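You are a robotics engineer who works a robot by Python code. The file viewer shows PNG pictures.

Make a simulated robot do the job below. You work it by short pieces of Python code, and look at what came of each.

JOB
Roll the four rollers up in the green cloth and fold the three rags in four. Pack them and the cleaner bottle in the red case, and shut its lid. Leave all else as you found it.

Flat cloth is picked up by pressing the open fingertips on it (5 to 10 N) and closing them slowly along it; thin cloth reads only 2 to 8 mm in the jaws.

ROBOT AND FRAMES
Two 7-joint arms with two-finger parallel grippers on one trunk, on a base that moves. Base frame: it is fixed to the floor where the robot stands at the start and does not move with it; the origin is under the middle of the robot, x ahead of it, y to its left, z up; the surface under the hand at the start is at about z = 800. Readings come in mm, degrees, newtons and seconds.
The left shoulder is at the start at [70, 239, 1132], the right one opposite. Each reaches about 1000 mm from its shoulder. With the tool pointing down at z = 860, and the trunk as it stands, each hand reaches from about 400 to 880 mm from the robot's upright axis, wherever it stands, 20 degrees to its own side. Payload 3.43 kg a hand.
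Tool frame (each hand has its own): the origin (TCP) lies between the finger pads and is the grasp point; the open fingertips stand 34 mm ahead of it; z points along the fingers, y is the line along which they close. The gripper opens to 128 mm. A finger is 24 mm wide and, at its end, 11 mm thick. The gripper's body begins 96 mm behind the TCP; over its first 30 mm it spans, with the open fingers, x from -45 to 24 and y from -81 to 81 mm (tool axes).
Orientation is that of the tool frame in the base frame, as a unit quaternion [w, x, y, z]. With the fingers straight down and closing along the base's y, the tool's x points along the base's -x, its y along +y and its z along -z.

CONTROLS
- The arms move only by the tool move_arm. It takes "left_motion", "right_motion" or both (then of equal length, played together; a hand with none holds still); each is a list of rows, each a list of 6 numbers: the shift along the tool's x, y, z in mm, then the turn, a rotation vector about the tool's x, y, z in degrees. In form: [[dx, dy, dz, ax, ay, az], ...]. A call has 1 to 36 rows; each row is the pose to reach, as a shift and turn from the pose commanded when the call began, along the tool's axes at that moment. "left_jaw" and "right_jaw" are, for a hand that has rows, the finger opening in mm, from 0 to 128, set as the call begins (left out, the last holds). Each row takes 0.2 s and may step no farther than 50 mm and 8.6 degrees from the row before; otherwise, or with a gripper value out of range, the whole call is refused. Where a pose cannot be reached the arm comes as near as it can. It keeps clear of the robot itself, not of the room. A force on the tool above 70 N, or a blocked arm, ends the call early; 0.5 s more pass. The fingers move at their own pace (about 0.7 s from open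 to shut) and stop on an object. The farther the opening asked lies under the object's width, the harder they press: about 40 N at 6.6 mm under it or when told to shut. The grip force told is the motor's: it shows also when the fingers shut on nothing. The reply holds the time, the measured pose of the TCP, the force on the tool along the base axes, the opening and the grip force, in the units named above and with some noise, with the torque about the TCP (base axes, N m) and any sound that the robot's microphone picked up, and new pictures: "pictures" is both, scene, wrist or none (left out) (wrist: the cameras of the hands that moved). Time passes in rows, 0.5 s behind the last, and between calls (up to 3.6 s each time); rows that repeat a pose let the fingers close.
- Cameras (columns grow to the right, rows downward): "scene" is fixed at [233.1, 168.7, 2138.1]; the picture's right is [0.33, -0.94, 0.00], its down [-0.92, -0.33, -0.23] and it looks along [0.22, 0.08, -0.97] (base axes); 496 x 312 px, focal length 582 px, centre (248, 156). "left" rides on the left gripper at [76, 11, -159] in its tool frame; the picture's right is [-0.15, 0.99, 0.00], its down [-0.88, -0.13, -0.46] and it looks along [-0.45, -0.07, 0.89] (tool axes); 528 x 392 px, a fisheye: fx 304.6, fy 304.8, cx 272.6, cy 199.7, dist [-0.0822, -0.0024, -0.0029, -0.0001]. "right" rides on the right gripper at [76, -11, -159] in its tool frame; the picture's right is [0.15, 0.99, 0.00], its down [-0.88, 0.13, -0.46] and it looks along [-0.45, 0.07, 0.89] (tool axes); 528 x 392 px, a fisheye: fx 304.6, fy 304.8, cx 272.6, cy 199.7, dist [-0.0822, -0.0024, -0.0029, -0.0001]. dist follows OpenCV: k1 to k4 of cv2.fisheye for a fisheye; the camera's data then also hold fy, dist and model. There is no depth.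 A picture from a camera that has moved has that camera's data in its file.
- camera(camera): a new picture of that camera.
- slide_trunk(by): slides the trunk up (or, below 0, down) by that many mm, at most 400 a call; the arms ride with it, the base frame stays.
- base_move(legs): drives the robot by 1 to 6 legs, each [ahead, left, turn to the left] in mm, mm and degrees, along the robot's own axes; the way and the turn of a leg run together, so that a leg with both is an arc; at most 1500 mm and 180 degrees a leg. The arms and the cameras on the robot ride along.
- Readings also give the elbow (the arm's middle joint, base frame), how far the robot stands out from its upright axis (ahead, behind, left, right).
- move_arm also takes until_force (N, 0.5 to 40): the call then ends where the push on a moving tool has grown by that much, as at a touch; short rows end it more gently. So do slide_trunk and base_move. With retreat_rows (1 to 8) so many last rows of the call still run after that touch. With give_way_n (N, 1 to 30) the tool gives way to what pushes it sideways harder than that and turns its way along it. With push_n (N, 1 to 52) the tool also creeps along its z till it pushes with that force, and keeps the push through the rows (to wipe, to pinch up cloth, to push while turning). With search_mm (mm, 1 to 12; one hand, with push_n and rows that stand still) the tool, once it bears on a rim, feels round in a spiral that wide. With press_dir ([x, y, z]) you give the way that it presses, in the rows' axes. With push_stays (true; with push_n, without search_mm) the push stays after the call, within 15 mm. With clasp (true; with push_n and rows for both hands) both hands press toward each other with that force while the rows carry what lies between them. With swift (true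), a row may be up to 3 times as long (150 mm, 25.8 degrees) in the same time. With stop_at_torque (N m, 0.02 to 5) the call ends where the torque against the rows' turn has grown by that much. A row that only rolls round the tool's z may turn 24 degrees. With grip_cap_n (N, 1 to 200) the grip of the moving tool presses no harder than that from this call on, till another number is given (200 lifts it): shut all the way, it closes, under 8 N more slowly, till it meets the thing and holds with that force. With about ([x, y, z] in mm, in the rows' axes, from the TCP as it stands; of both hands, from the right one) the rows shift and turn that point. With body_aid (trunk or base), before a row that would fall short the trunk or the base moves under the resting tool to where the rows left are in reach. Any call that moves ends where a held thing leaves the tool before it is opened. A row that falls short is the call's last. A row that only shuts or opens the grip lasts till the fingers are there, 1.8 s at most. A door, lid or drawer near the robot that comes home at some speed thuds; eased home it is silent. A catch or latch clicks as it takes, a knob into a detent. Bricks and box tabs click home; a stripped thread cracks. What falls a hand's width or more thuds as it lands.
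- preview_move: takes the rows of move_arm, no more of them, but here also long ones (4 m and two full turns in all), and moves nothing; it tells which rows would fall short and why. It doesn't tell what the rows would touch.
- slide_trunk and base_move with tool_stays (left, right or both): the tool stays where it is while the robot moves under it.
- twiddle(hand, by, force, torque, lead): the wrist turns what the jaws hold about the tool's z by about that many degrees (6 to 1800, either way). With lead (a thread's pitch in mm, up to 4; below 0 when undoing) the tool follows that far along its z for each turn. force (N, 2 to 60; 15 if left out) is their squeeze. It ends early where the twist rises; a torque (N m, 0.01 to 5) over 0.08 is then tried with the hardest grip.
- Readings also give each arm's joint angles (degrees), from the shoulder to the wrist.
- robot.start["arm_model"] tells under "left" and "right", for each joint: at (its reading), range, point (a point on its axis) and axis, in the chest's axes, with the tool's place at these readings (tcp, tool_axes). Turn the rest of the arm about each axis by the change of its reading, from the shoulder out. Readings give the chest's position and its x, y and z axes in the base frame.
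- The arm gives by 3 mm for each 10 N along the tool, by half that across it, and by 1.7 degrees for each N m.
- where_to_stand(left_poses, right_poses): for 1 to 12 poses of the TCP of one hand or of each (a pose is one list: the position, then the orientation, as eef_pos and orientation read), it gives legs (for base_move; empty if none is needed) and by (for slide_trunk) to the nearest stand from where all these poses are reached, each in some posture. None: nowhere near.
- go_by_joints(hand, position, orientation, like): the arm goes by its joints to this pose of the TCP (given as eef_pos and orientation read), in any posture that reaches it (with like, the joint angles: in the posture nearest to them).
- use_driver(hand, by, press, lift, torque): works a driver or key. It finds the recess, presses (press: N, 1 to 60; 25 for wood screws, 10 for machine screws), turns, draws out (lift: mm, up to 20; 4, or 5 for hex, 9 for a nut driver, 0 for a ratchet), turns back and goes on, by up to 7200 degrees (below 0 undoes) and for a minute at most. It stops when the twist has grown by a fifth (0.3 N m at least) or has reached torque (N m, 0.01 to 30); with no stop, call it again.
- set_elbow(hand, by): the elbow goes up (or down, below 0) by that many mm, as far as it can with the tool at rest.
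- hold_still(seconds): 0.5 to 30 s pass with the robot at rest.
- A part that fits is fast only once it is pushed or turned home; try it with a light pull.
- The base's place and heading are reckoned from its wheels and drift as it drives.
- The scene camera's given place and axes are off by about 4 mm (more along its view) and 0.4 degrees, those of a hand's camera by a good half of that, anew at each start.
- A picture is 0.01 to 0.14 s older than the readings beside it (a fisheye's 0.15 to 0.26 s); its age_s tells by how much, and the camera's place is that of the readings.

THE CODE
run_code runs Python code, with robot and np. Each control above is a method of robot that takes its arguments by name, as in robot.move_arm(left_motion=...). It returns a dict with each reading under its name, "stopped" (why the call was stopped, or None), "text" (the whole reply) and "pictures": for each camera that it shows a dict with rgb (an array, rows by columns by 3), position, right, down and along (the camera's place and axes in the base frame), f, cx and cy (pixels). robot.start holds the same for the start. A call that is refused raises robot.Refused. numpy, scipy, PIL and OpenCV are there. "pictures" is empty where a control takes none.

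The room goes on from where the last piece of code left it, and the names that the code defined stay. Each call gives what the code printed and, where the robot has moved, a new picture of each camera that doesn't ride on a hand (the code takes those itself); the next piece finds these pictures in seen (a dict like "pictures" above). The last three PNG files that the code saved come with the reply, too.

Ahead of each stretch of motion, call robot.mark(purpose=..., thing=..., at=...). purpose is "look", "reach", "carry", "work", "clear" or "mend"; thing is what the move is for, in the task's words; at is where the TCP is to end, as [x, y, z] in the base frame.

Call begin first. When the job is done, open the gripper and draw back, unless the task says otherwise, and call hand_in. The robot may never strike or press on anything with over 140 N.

Request:
begin()

```text
The code runs in /workdir/runs/start0.
t: 0.0
left_eef_pos: [517.4, 538.3, 1134.8]
left_orientation: [0.0, 0.0, 1.0, -0.001]
left_force: [0.0, 0.0, 0.0]
left_ft_torque: [0.0, 0.0, 0.0]
left_gripper_width: 128.1
left_gripper_force: 0.1
left_joint angles: [146.1, 66.0, -128.8, 91.4, 110.6, -103.3, 20.5]
left_elbow: [197.0, 620.0, 1285.0]
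right_eef_pos: [692.5, 50.7, 1101.7]
right_orientation: [-0.001, 0.0, 1.0, -0.001]
right_force: [0.0, 0.0, 0.0]
right_ft_torque: [0.0, 0.0, 0.0]
right_gripper_width: 128.1
right_gripper_force: 0.1
right_joint angles: [110.7, -0.2, -94.6, 54.0, -70.5, 98.2, -125.1]
right_elbow: [472.0, -205.0, 1281.0]
trunk travel left (down, up): [-612.0, 328.0]
robot x, y, heading: [0.5, -1.9, -0.0]
stands out: [750.0, 300.0, 700.0, 300.0]
chest position: [4.6, 2.5, 1131.7]
chest axes: [[1.0, 0.0, -0.004], [0.0, 1.0, -0.0022], [0.004, 0.0022, 1.0]]
at 0 s; pictures: scene
```

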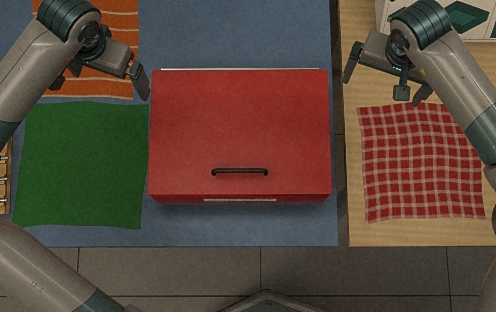

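```python
from PIL import Image
import json
print(robot.start.keys())
print(robot.start['text'])
print(robot.start['arm_model'])
P={}
for c in ['scene','left','right']:
    r=robot.camera(camera=c)
    p=r['pictures'][c]
    P[c]=p
    print(c,{k:v for k,v in p.items() if k!='rgb'})
    im=Image.fromarray(p['rgb']); im=im.resize((im.width*3,im.height*3),Image.LANCZOS) if c=='scene' else im.resize((im.width*2,im.height*2),Image.LANCZOS)
    im.save(c+'.png')
```

```text
dict_keys(['stopped', 'text', 't', 'left_eef_pos', 'left_orientation', 'left_force', 'left_ft_torque', 'left_gripper_width', 'left_gripper_force', 'left_joint angles', 'left_elbow', 'right_eef_pos', 'right_orientation', 'right_force', 'right_ft_torque', 'right_gripper_width', 'right_gripper_force', 'right_joint angles', 'right_elbow', 'trunk travel left (down, up)', 'robot x, y, heading', 'stands out', 'chest position', 'chest axes', 'pictures', 'arm_model'])
t: 0.0
left_eef_pos: [517.4, 538.3, 1134.8]
left_orientation: [0.0, 0.0, 1.0, -0.001]
left_force: [0.0, 0.0, 0.0]
left_ft_torque: [0.0, 0.0, 0.0]
left_gripper_width: 128.1
left_gripper_force: 0.1
left_joint angles: [146.1, 66.0, -128.8, 91.4, 110.6, -103.3, 20.5]
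left_elbow: [197.0, 620.0, 1285.0]
right_eef_pos: [692.5, 50.7, 1101.7]
right_orientation: [-0.001, 0.0, 1.0, -0.001]
right_force: [0.0, 0.0, 0.0]
right_ft_torque: [0.0, 0.0, 0.0]
right_gripper_width: 128.1
right_gripper_force: 0.1
right_joint angles: [110.7, -0.2, -94.6, 54.0, -70.5, 98.2, -125.1]
right_elbow: [472.0, -205.0, 1281.0]
trunk travel left (down, up): [-612.0, 328.0]
robot x, y, heading: [0.5, -1.9, -0.0]
stands out: [750.0, 300.0, 700.0, 300.0]
chest position: [4.6, 2.5, 1131.7]
chest axes: [[1.0, 0.0, -0.004], [0.0, 1.0, -0.0022], [0.004, 0.0022, 1.0]]
{'left': {'at': [146.14, 65.99, -128.83, 91.43, 110.61, -103.27, 20.47], 'range': [[-66.0, 170.0], [-23.0, 147.0], [-147.0, 147.0], [2.0, 144.0], [-164.0, 164.0], [-115.0, 115.0], [-172.0, 172.0]], 'point': [[65.4, 160.8, 1.0], [65.4, 236.9, 1.2], [94.4, 354.2, 45.0], [191.8, 617.5, 155.2], [298.0, 610.4, 191.9], [506.3, 532.5, 245.9], [506.8, 532.7, 190.9]], 'axis': [[0.0, -1.0, -0.0022], [-0.8327, -0.0012, 0.5538], [-0.2253, -0.9127, -0.3409], [0.3315, 0.2572, -0.9077], [-0.9102, 0.3403, -0.236], [-0.349, -0.9371, -0.0052], [-0.0081, -0.0026, 1.0]], 'slides': [False, False, False, False, False, False, False], 'tcp': [508.2, 533.1, 9.9], 'tool_axes': [[-1.0, -0.0008, -0.0081], [-0.0008, 1.0, 0.0025], [0.0081, 0.0026, -1.0]]}, 'right': {'at': [110.72, -0.21, -94.64, 54.03, -70.49, 98.24, -125.15], 'range': [[-66.0, 170.0], [-23.0, 147.0], [-147.0, 147.0], [2.0, 144.0], [-164.0, 164.0], [-115.0, 115.0], [-172.0, 172.0]], 'point': [[65.4, -165.8, 0.3], [65.4, -242.0, 0.1], [185.4, -241.6, 46.0], [466.3, -208.2, 150.8], [551.8, -140.1, 177.8], [682.1, 44.9, 212.0], [682.4, 45.1, 157.0]], 'axis': [[0.0, -1.0, -0.0022], [0.3575, 0.0021, -0.9339], [0.9339, 0.0029, 0.3575], [-0.3566, 0.0788, 0.9309], [0.5691, 0.8085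, 0.1496], [-0.8175, 0.576, -0.0031], [0.0062, 0.0034, -1.0]], 'slides': [False, False, False, False, False, False, False], 'tcp': [683.5, 45.7, -23.9], 'tool_axes': [[-1.0, 0.0003, -0.0062], [0.0003, 1.0, 0.0034], [0.0062, 0.0034, -1.0]]}}
scene {'position': array([ 233.1,  168.7, 2138.1]), 'right': array([ 0.3344, -0.9424,  0.    ]), 'down': array([-0.917 , -0.3253, -0.2308]), 'along': array([ 0.2176,  0.0772, -0.973 ]), 'f': 582.2, 'cx': 248.0, 'cy': 156.0, 'age_s': 0.085}
left {'position': array([ 440.8,  549.8, 1293.8]), 'right': array([ 0.1441,  0.9895, -0.0016]), 'down': array([ 0.8809, -0.1276,  0.4557]), 'along': array([ 0.4507, -0.067 , -0.8902]), 'f': 304.6, 'cx': 272.6, 'cy': 199.7, 'fy': 304.8, 'dist': array([-0.0822, -0.0024, -0.0029, -0.0001]), 'model': 'fisheye', 'age_s': 0.215}
right {'position': array([ 616.1,   39.8, 1260.8]), 'right': array([-1.475e-01,  9.891e-01, -1.000e-04]), 'down': array([0.8815, 0.1315, 0.4534]), 'along': array([ 0.4485,  0.0668, -0.8913]), 'f': 304.6, 'cx': 272.6, 'cy': 199.7, 'fy': 304.8, 'dist': array([-0.0822, -0.0024, -0.0029, -0.0001]), 'model': 'fisheye', 'age_s': 0.193}
at 0 s; pictures: scene.png, left.png, right.png
```

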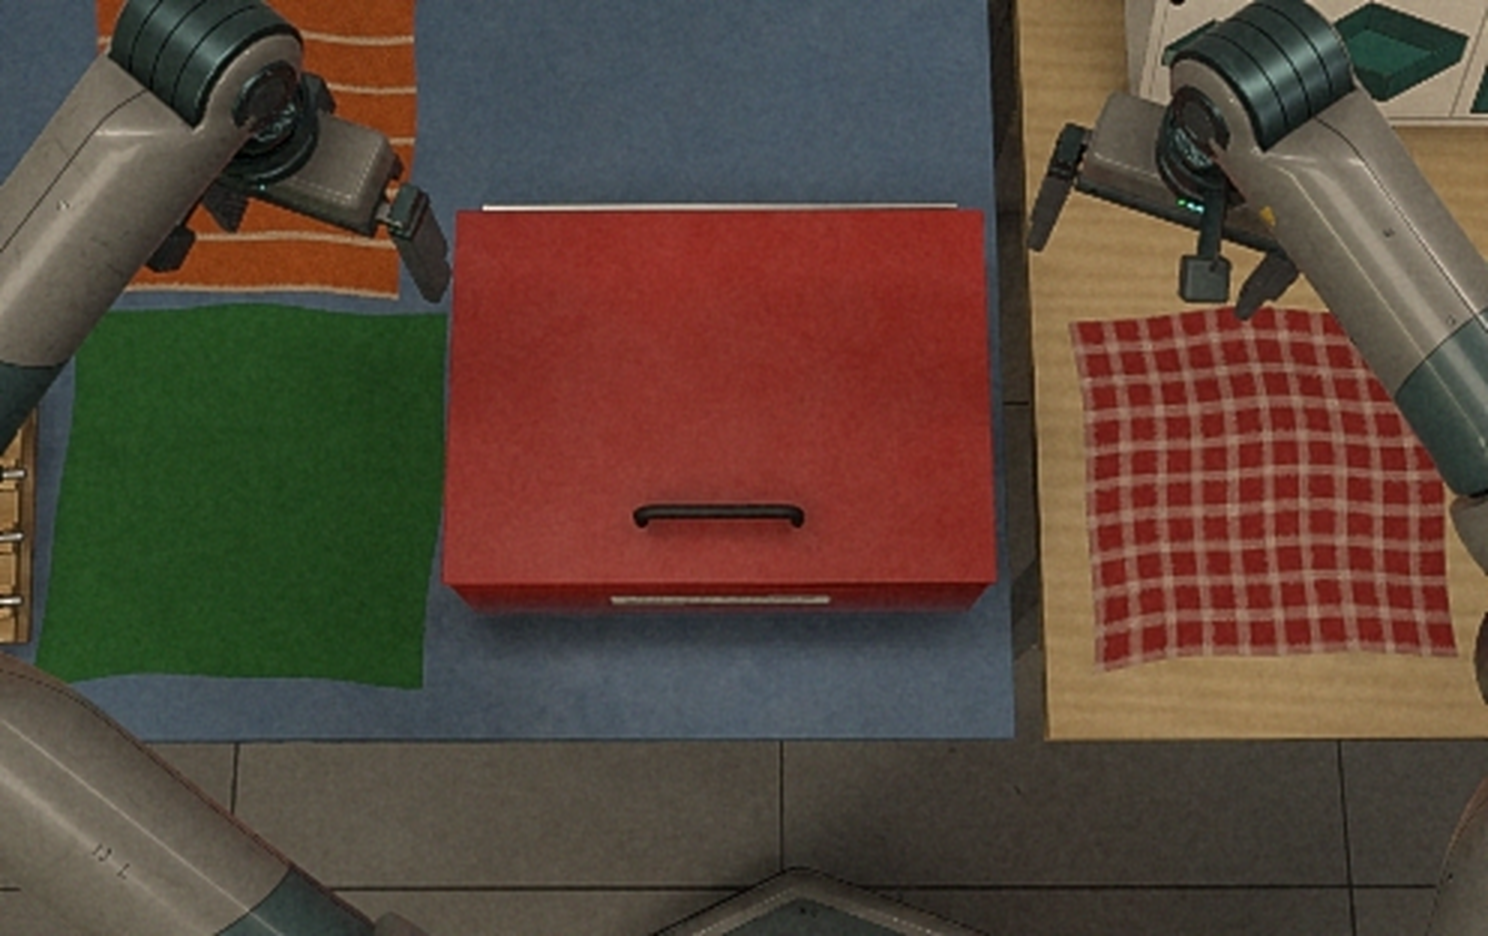

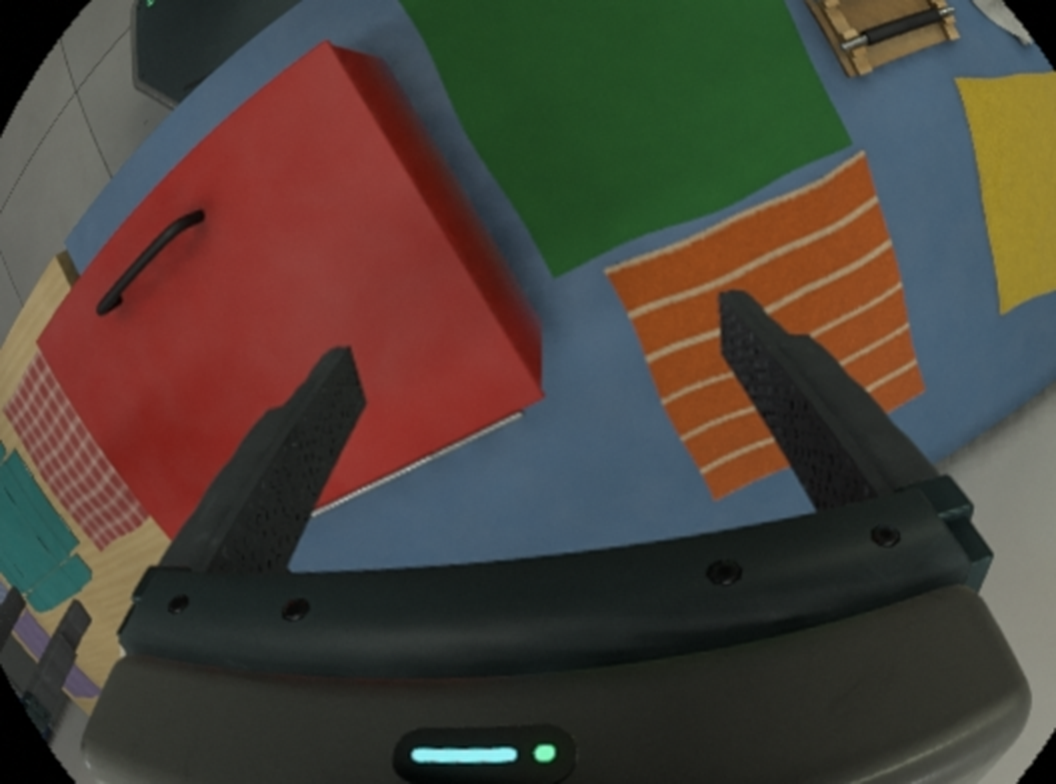

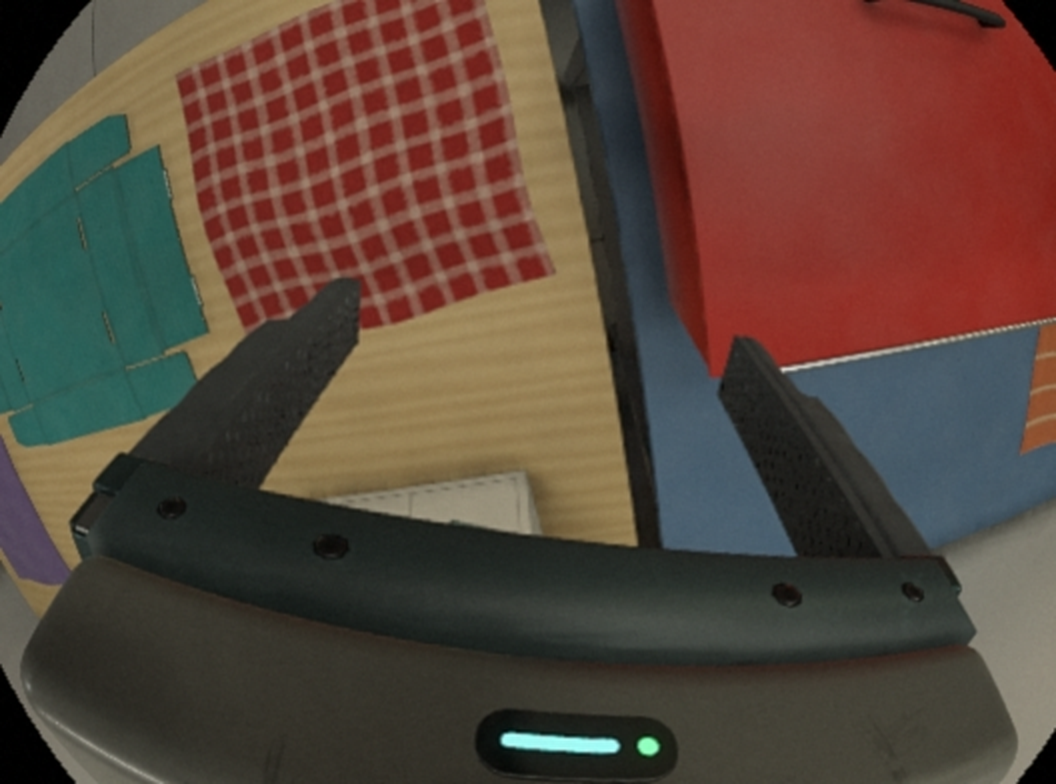

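```python
import cv2
from scipy.spatial.transform import Rotation as Rot
from PIL import ImageDraw
def proj(p,X):
    X=np.asarray(X,float); d=X-p['position']
    x=d@p['right'];y=d@p['down'];z=d@p['along']
    if p.get('model')=='fisheye':
        r=np.hypot(x,y); th=np.arctan2(r,z); k=p['dist']
        td=th*(1+k[0]*th**2+k[1]*th**4+k[2]*th**6+k[3]*th**8)
        s=td/np.maximum(r,1e-9)
        u=p['f']*x*s+p['cx']; v=p['fy']*y*s+p['cy']
        u=np.where(th>1.35,-1e4,u)
        return np.stack([u,v],-1)
    return np.stack([p['f']*x/z+p['cx'],p['f']*y/z+p['cy']],-1)
def ray(p,u,v):
    if p.get('model')=='fisheye':
        a=(u-p['cx'])/p['f'];b=(v-p['cy'])/p['fy']; td=np.hypot(a,b);k=p['dist'];th=td
        for i in range(30):
            f=th*(1+k[0]*th**2+k[1]*th**4+k[2]*th**6+k[3]*th**8)-td
            df=1+3*k[0]*th**2+5*k[1]*th**4+7*k[2]*th**6+9*k[3]*th**8
            th-=f/df
        s=np.sin(th)/max(td,1e-9); d=a*s*p['right']+b*s*p['down']+np.cos(th)*p['along']
    else:
        d=(u-p['cx'])/p['f']*p['right']+(v-p['cy'])/p['f']*p['down']+p['along']
    return d/np.linalg.norm(d)
def hit(p,u,v,z=800):
    d=ray(p,u,v); return p['position']+d*(z-p['position'][2])/d[2]
def tri(obs):
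    A=np.zeros((3,3));b=np.zeros(3)
    for p,u,v in obs:
        d=ray(p,u,v);M=np.eye(3)-np.outer(d,d);A+=M;b+=M@p['position']
    X=np.linalg.solve(A,b)
    return X,[np.round(proj(p,X)-[u,v],1) for p,u,v in obs]
# table frame: a = away from robot, b = left
TH=np.arctan2(0.3344,0.9424)
EA=np.array([np.cos(TH),np.sin(TH),0]);EB=np.array([-np.sin(TH),np.cos(TH),0]);EZ=np.array([0,0,1.])
def W(a,b,z): return a*EA+b*EB+z*EZ
def T(X): X=np.asarray(X,float); return np.array([X@EA,X@EB,X[2]])
def ortho(p,z=800,ar=(300,1100),br=(-800,1000),s=0.8,grid=100,name=None):
    bs=np.arange(br[1],br[0],-1/s); As=np.arange(ar[1],ar[0],-1/s)
    B,A=np.meshgrid(bs,As)
    X=A[...,None]*EA+B[...,None]*EB+z*EZ
    uv=proj(p,X).astype(np.float32)
    im=cv2.remap(p['rgb'],uv[...,0],uv[...,1],cv2.INTER_CUBIC)
    im=Image.fromarray(im);d=ImageDraw.Draw(im,'RGBA')
    if grid:
        for a in np.arange(np.ceil(ar[0]/grid)*grid,ar[1],grid):
            y=(ar[1]-a)*s; d.line([(0,y),(im.width,y)],fill=(255,255,255,70)); d.text((2,y),str(int(a)),fill=(255,255,0))
        for b in np.arange(np.ceil(br[0]/grid)*grid,br[1],grid):
            x=(br[1]-b)*s; d.line([(x,0),(x,im.height)],fill=(255,255,255,70)); d.text((x+2,2),str(int(b)),fill=(255,255,0))
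    if name: im.save(name)
    return im
def show(p,name,k=2,box=None):
    im=Image.fromarray(p['rgb'])
    if box: im=im.crop(box)
    im.resize((int(im.width*k),int(im.height*k)),Image.LANCZOS).save(name)
P0=dict(P)
for c in P: ortho(P[c],name='o_'+c+'.png',ar=(200,1200))
print(np.degrees(TH))
```

```text
19.536654938128386
at 0 s; pictures: o_scene.png, o_left.png, o_right.png
```

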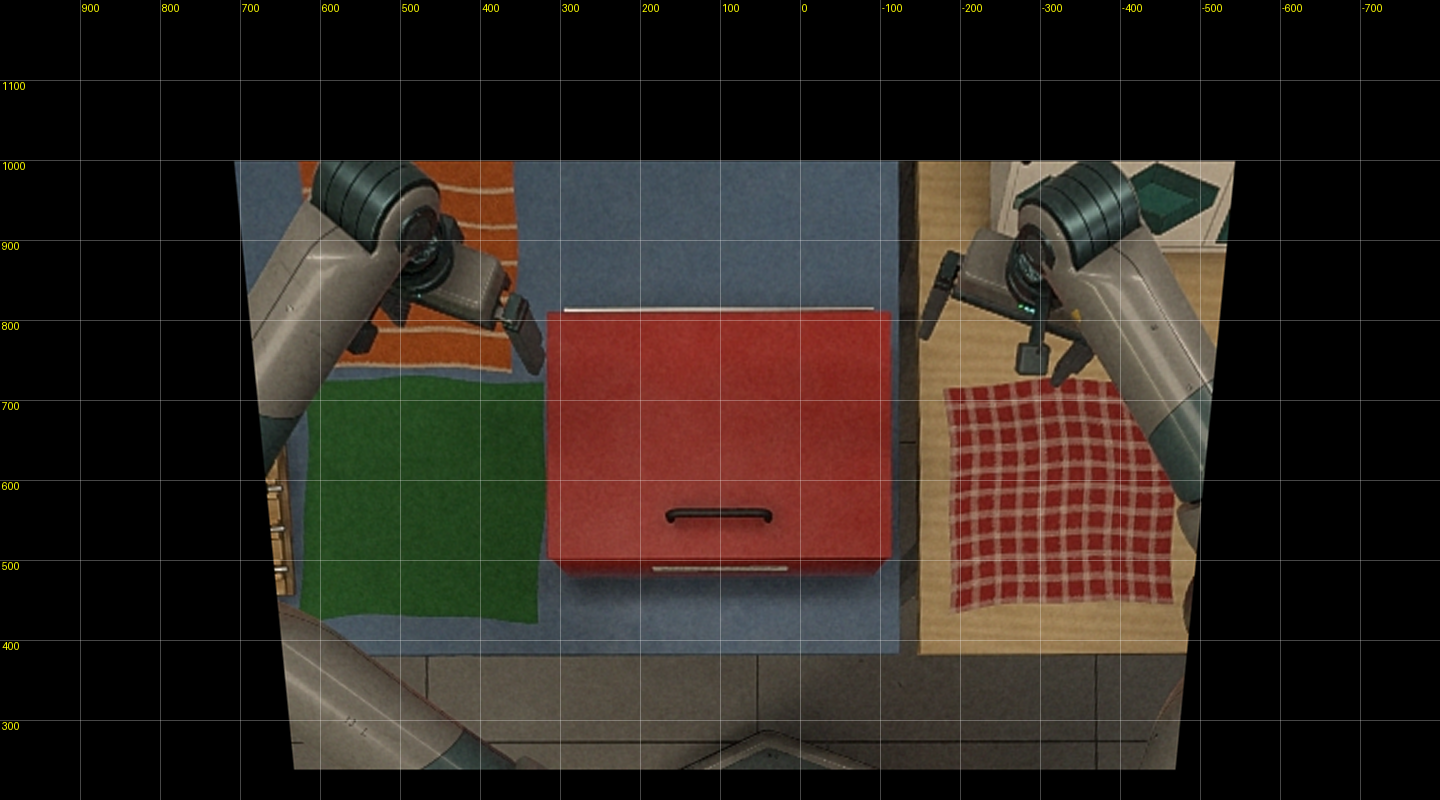

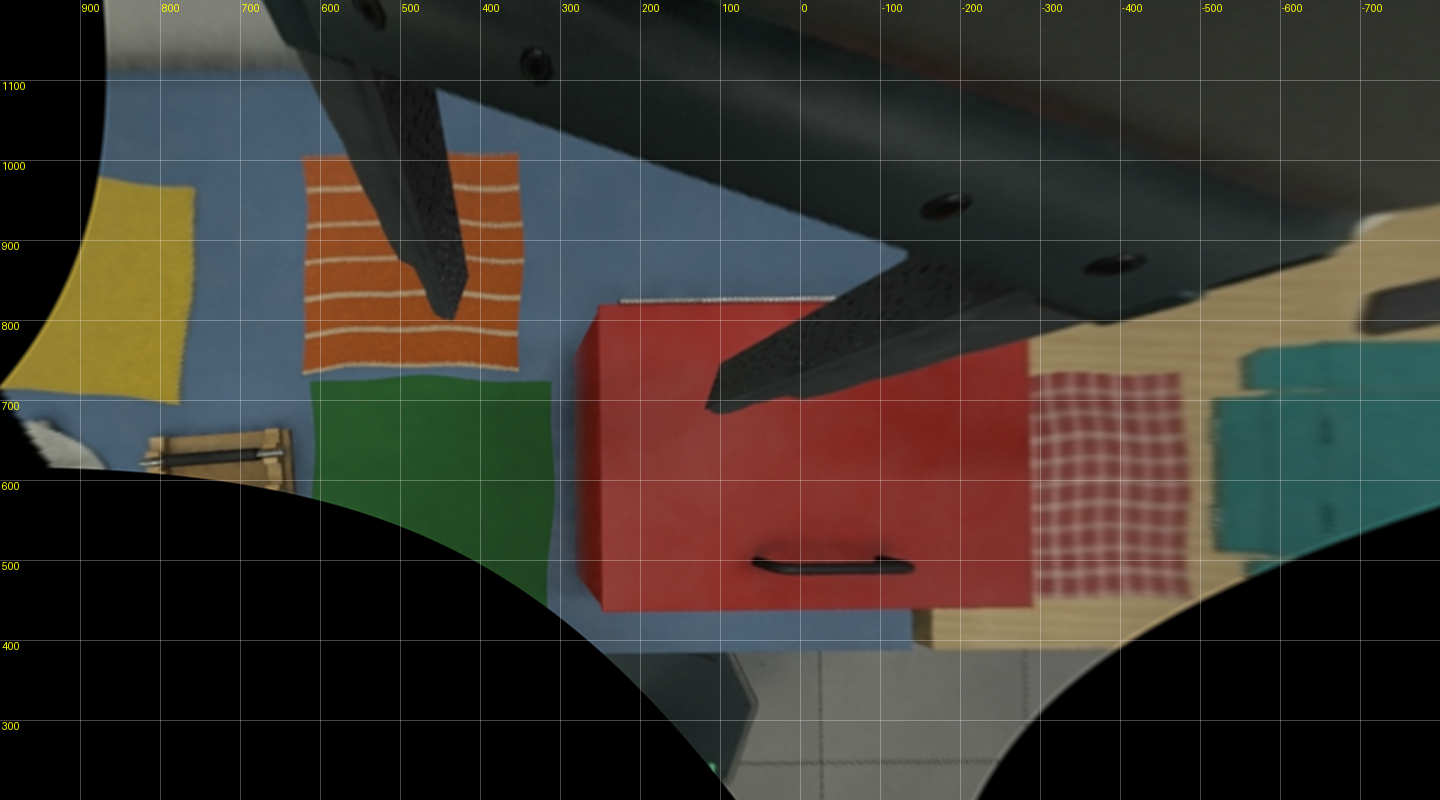

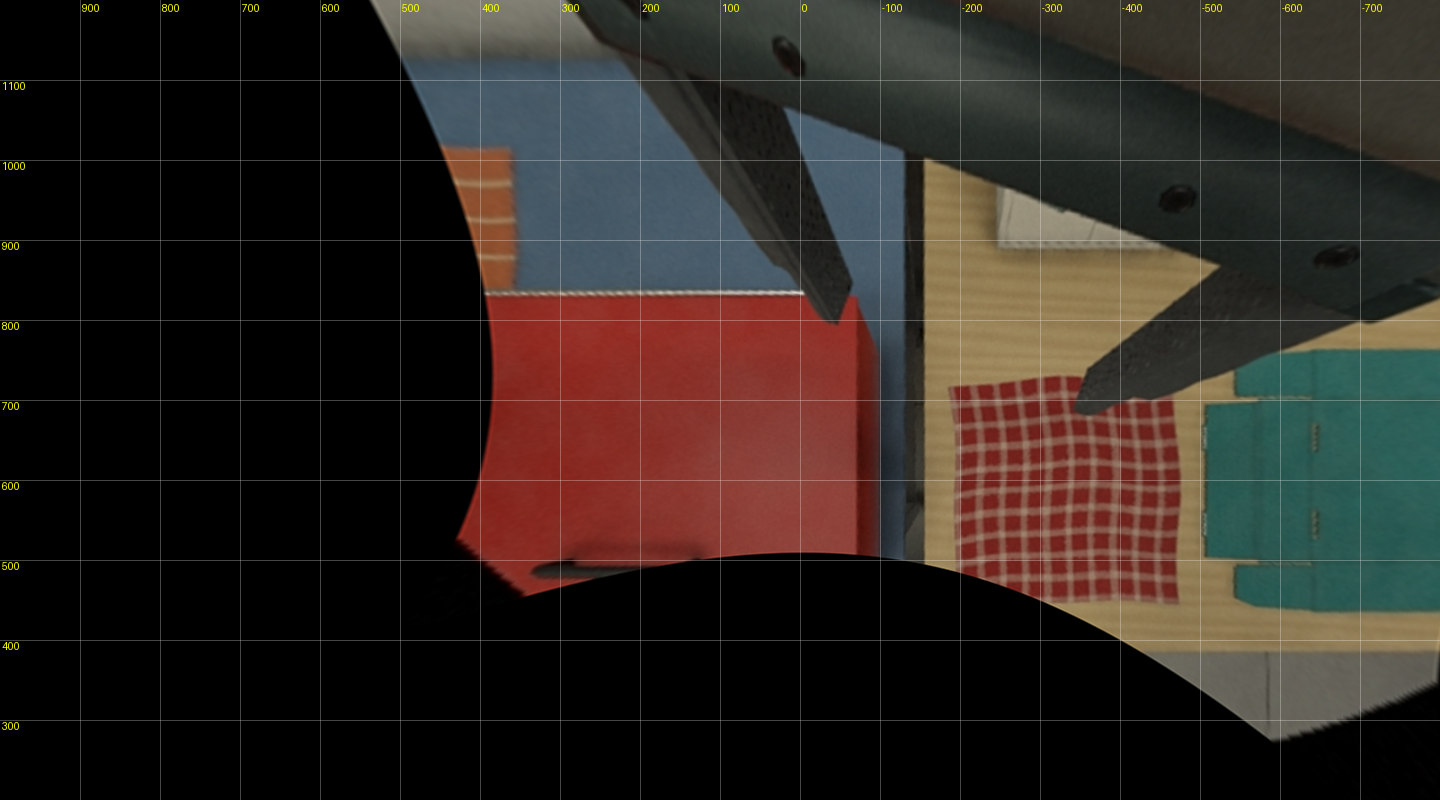

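```python
S,L,R=P0['scene'],P0['left'],P0['right']
for n,obs in {'FL':[(S,443/3-.5,582/3-.5),(L,329/2-.5,41/2-.5)],'BL':[(S,457/3-.5,211/3-.5),(L,544/2-.5,397/2-.5)],'FR':[(S,996/3-.5,582/3-.5),(L,37/2-.5,343/2-.5)],'BR':[(S,983/3-.5,211/3-.5),(R,711/2-.5,376/2-.5)],
 'gFarR':[(S,446/3-.5,314/3-.5),(L,556/2-.5,277/2-.5)],'oNR':[(S,398/3-.5,298/3-.5),(L,605/2-.5,270/2-.5)],'chk':[(S,1070/3-.5,323/3-.5),(R,555/2-.5,273/2-.5)]}.items():
    X,e=tri(obs);print(n,T(X).round(1),e)
ortho(S,z=0,ar=(0,900),br=(-900,1100),s=0.6,name='floor.png')
show(S,'lab.png',10,(190,160,290,215))
show(L,'l2.png',6,(380,0,528,120))
```

```text
FL [482.3 287.3 943.1] [array([ 1.6, -1.3]), array([ 1.3, -3. ])]
BL [749.1 289.2 955. ] [array([-0. , -0.3]), array([-0.2, -0.4])]
FR [484.4 -94.5 943.1] [array([ 0.9, -2.4]), array([-0.3, -2.7])]
BR [763.9 -95.8 921.8] [array([ 0.3, -1. ]), array([ 0.2, -1.6])]
gFarR [715.5 317.  825.3] [array([ 0.2, -0.7]), array([-0.2, -1.1])]
oNR [726.9 354.5 830.5] [array([ 0.2, -0.7]), array([-0.2, -1. ])]
chk [ 725.5 -186.5  765.4] [array([0.1, 0.1]), array([0.1, 0.2])]
at 0 s; pictures: floor.png, lab.png, l2.png
```

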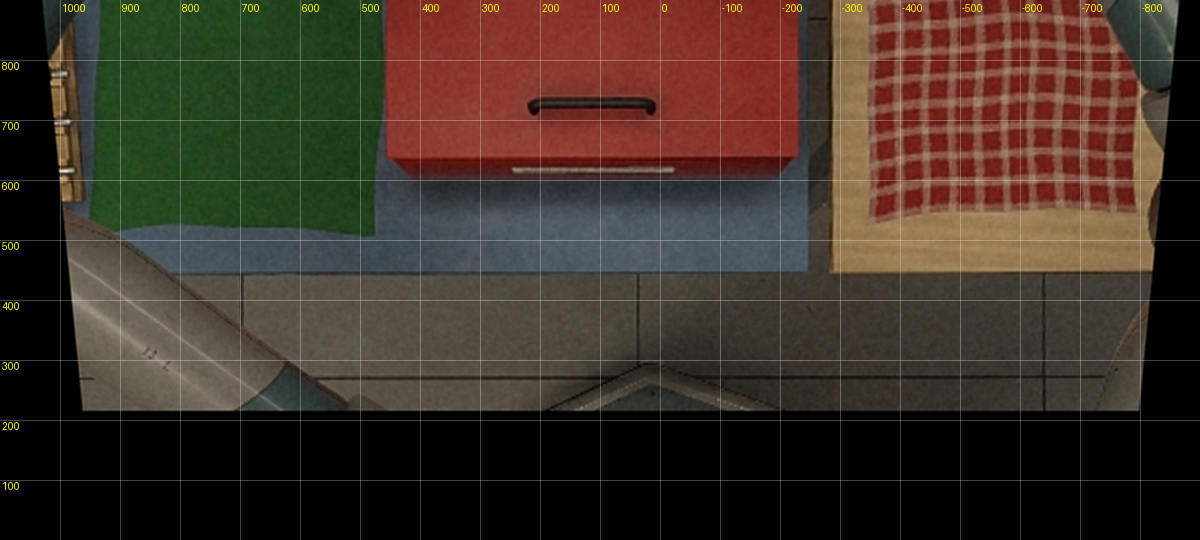

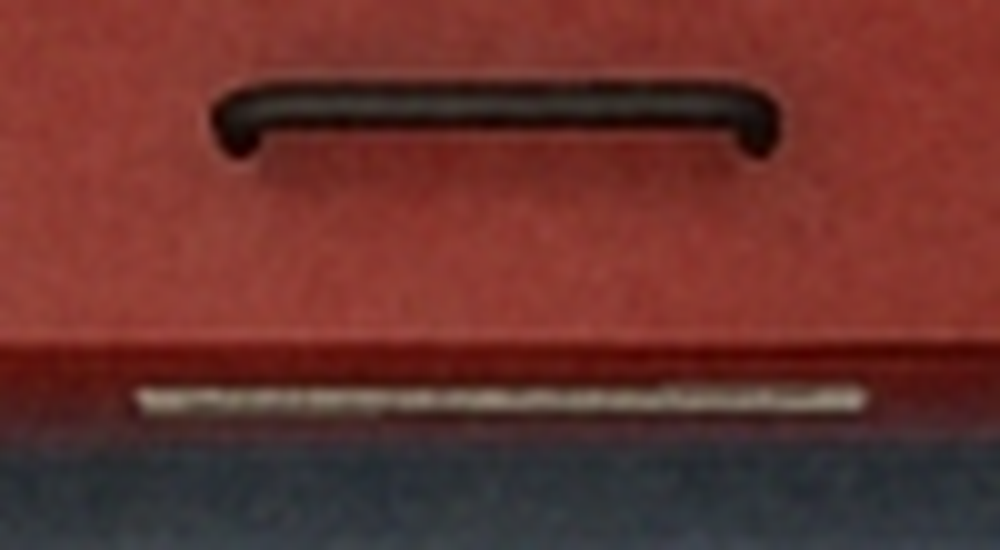

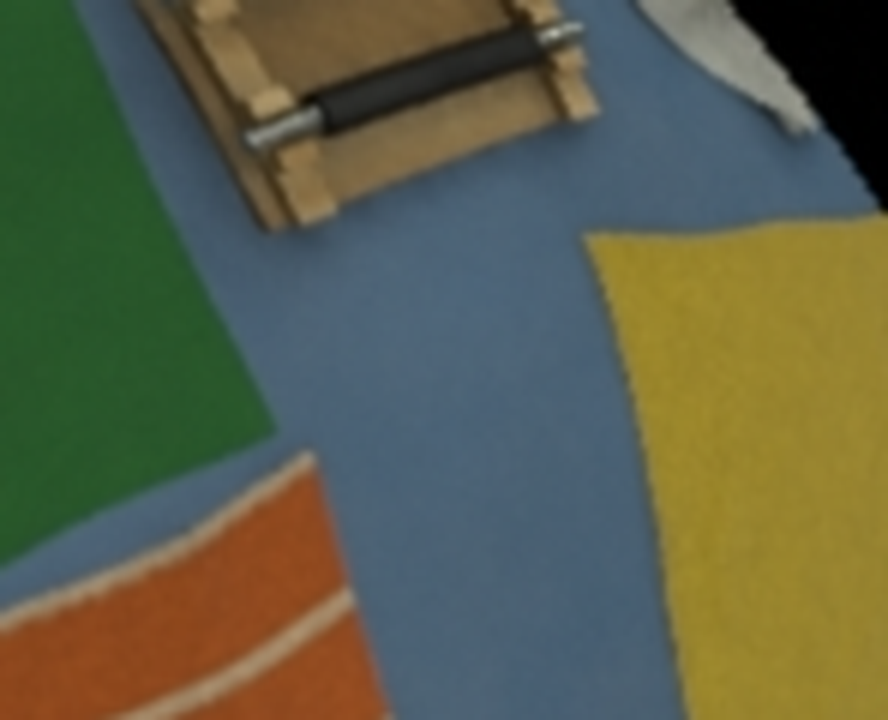

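```python
robot.mark(purpose="reach",thing="rollers",at=[390,960,1135])
r=robot.base_move(legs=[[-95,290,19.5]])
print(r['text'])
def cams(names=('left','right','scene')):
    return {c:robot.camera(camera=c)['pictures'][c] for c in names}
P1=cams()
print(P1['scene']['position'])
show(P1['left'],'left.png');show(P1['right'],'right.png')
ortho(P1['left'],name='o_left.png',ar=(200,1200),br=(0,1800))
```

```text
t: 2.5
left_eef_pos: [171.9, 942.9, 1134.2]
left_orientation: [0.0, -0.166, 0.986, -0.003]
left_force: [0.2, -0.1, 0.0]
left_ft_torque: [0.03, 0.03, 0.02]
left_gripper_width: 128.1
left_gripper_force: 0.1
left_joint angles: [146.1, 66.0, -128.8, 91.3, 110.6, -103.3, 20.4]
left_elbow: [-157.0, 915.0, 1284.0]
right_eef_pos: [496.5, 538.9, 1102.0]
right_orientation: [-0.001, -0.166, 0.986, -0.002]
right_force: [-0.2, 0.5, -0.1]
right_ft_torque: [-0.06, -0.04, 0.0]
right_gripper_width: 128.1
right_gripper_force: 0.1
right_joint angles: [110.7, -0.3, -94.7, 54.0, -70.5, 98.3, -125.2]
right_elbow: [372.0, 224.0, 1281.0]
trunk travel left (down, up): [-612.0, 328.0]
robot x, y, heading: [-139.9, 266.6, 19.1]
stands out: [750.0, 300.0, 700.0, 300.0]
chest position: [-137.7, 268.7, 1131.7]
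chest axes: [[0.9452, 0.3265, -0.0037], [-0.3265, 0.9452, -0.0032], [0.0024, 0.0042, 1.0]]
[ 233.1  168.7 2138.1]
at 3 s; pictures: scene, left.png, right.png, o_left.png
```

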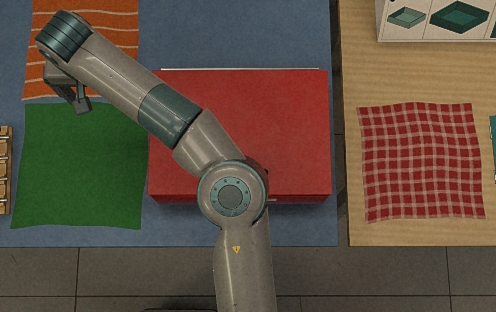

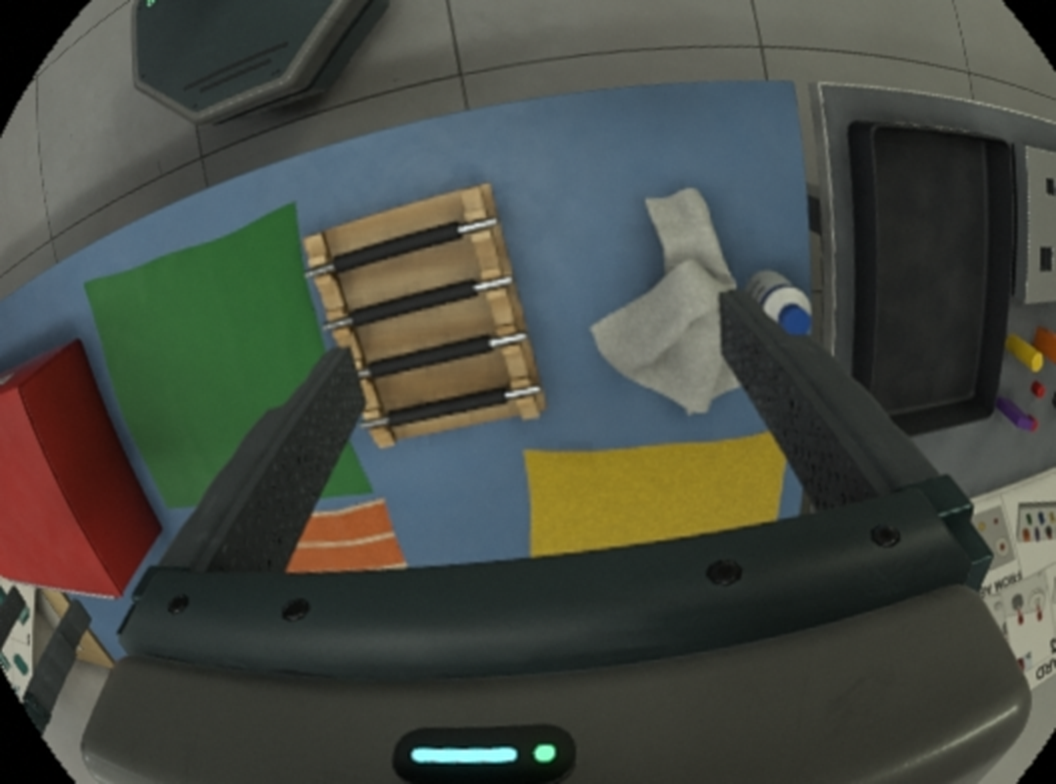

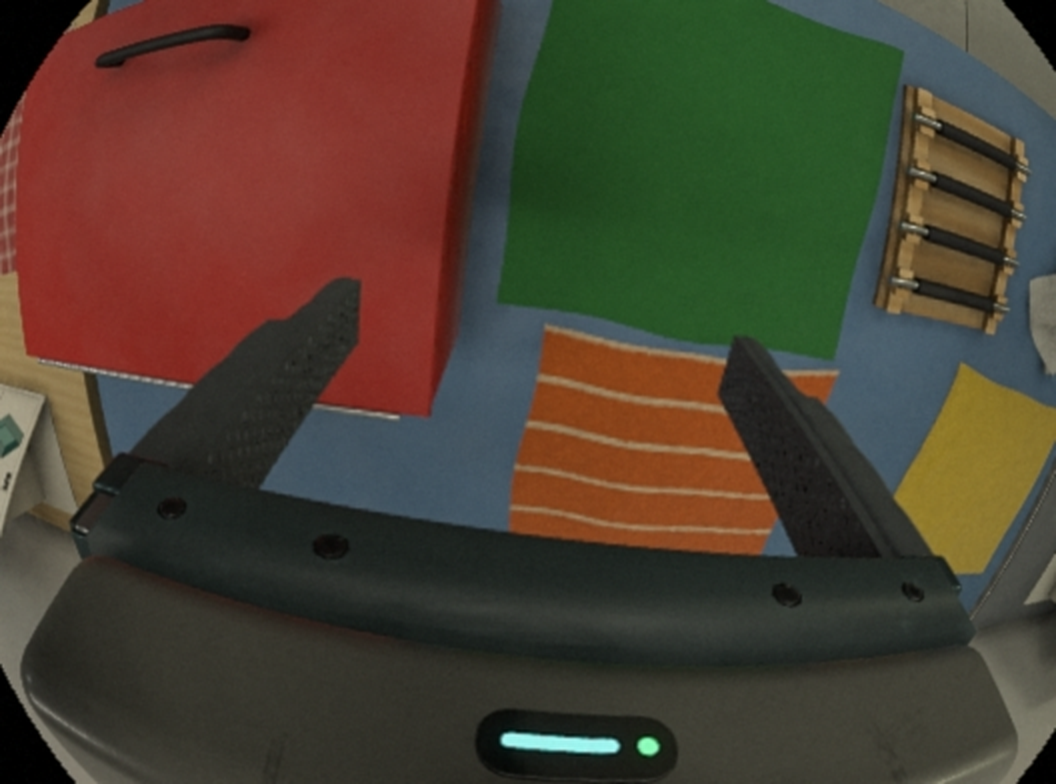

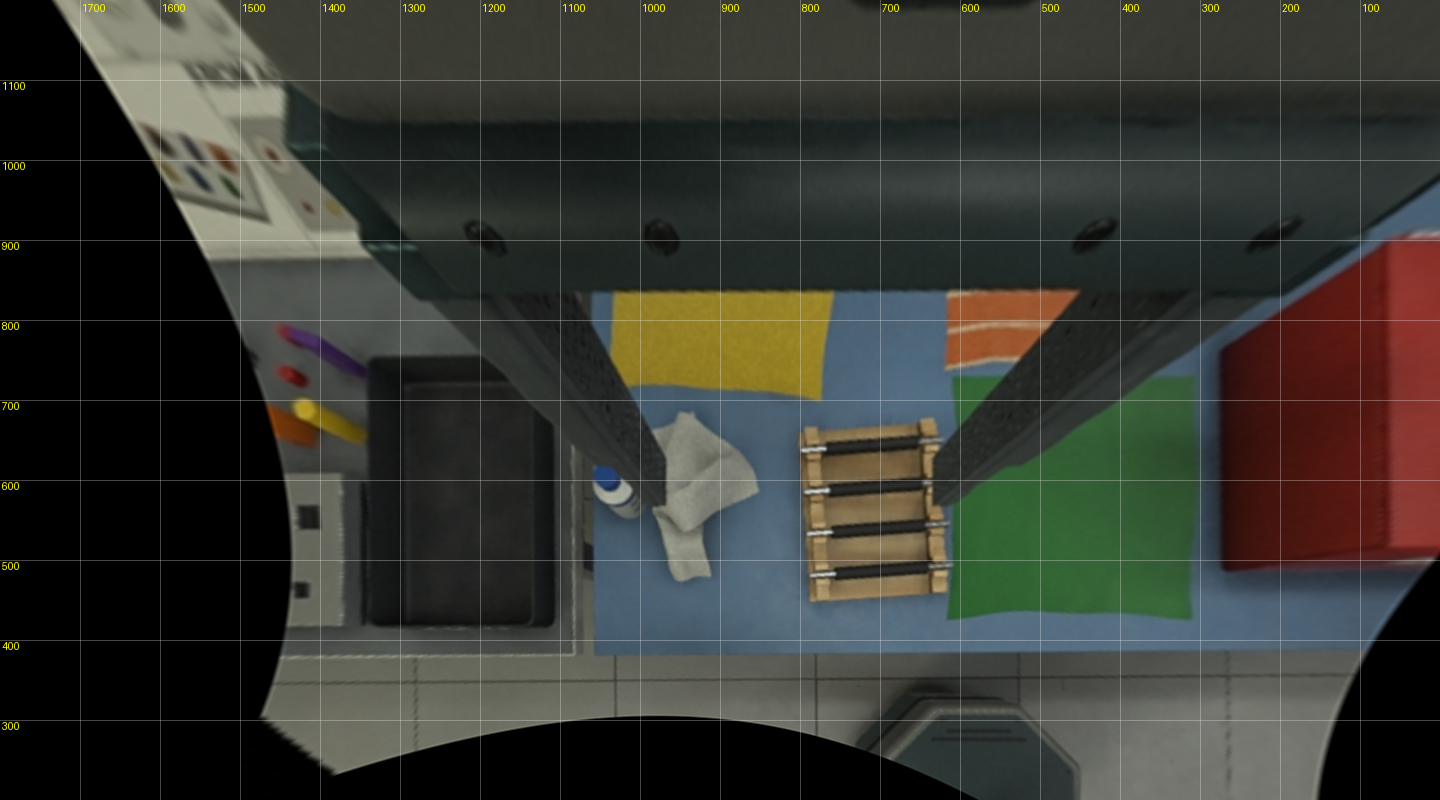

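```python
show(P1['left'],'a.png',8,(140,80,290,230))
show(P1['right'],'b.png',8,(420,30,528,180))
show(P1['left'],'c.png',8,(280,80,430,230))
```

```text
at 3 s; pictures: a.png, b.png, c.png
```

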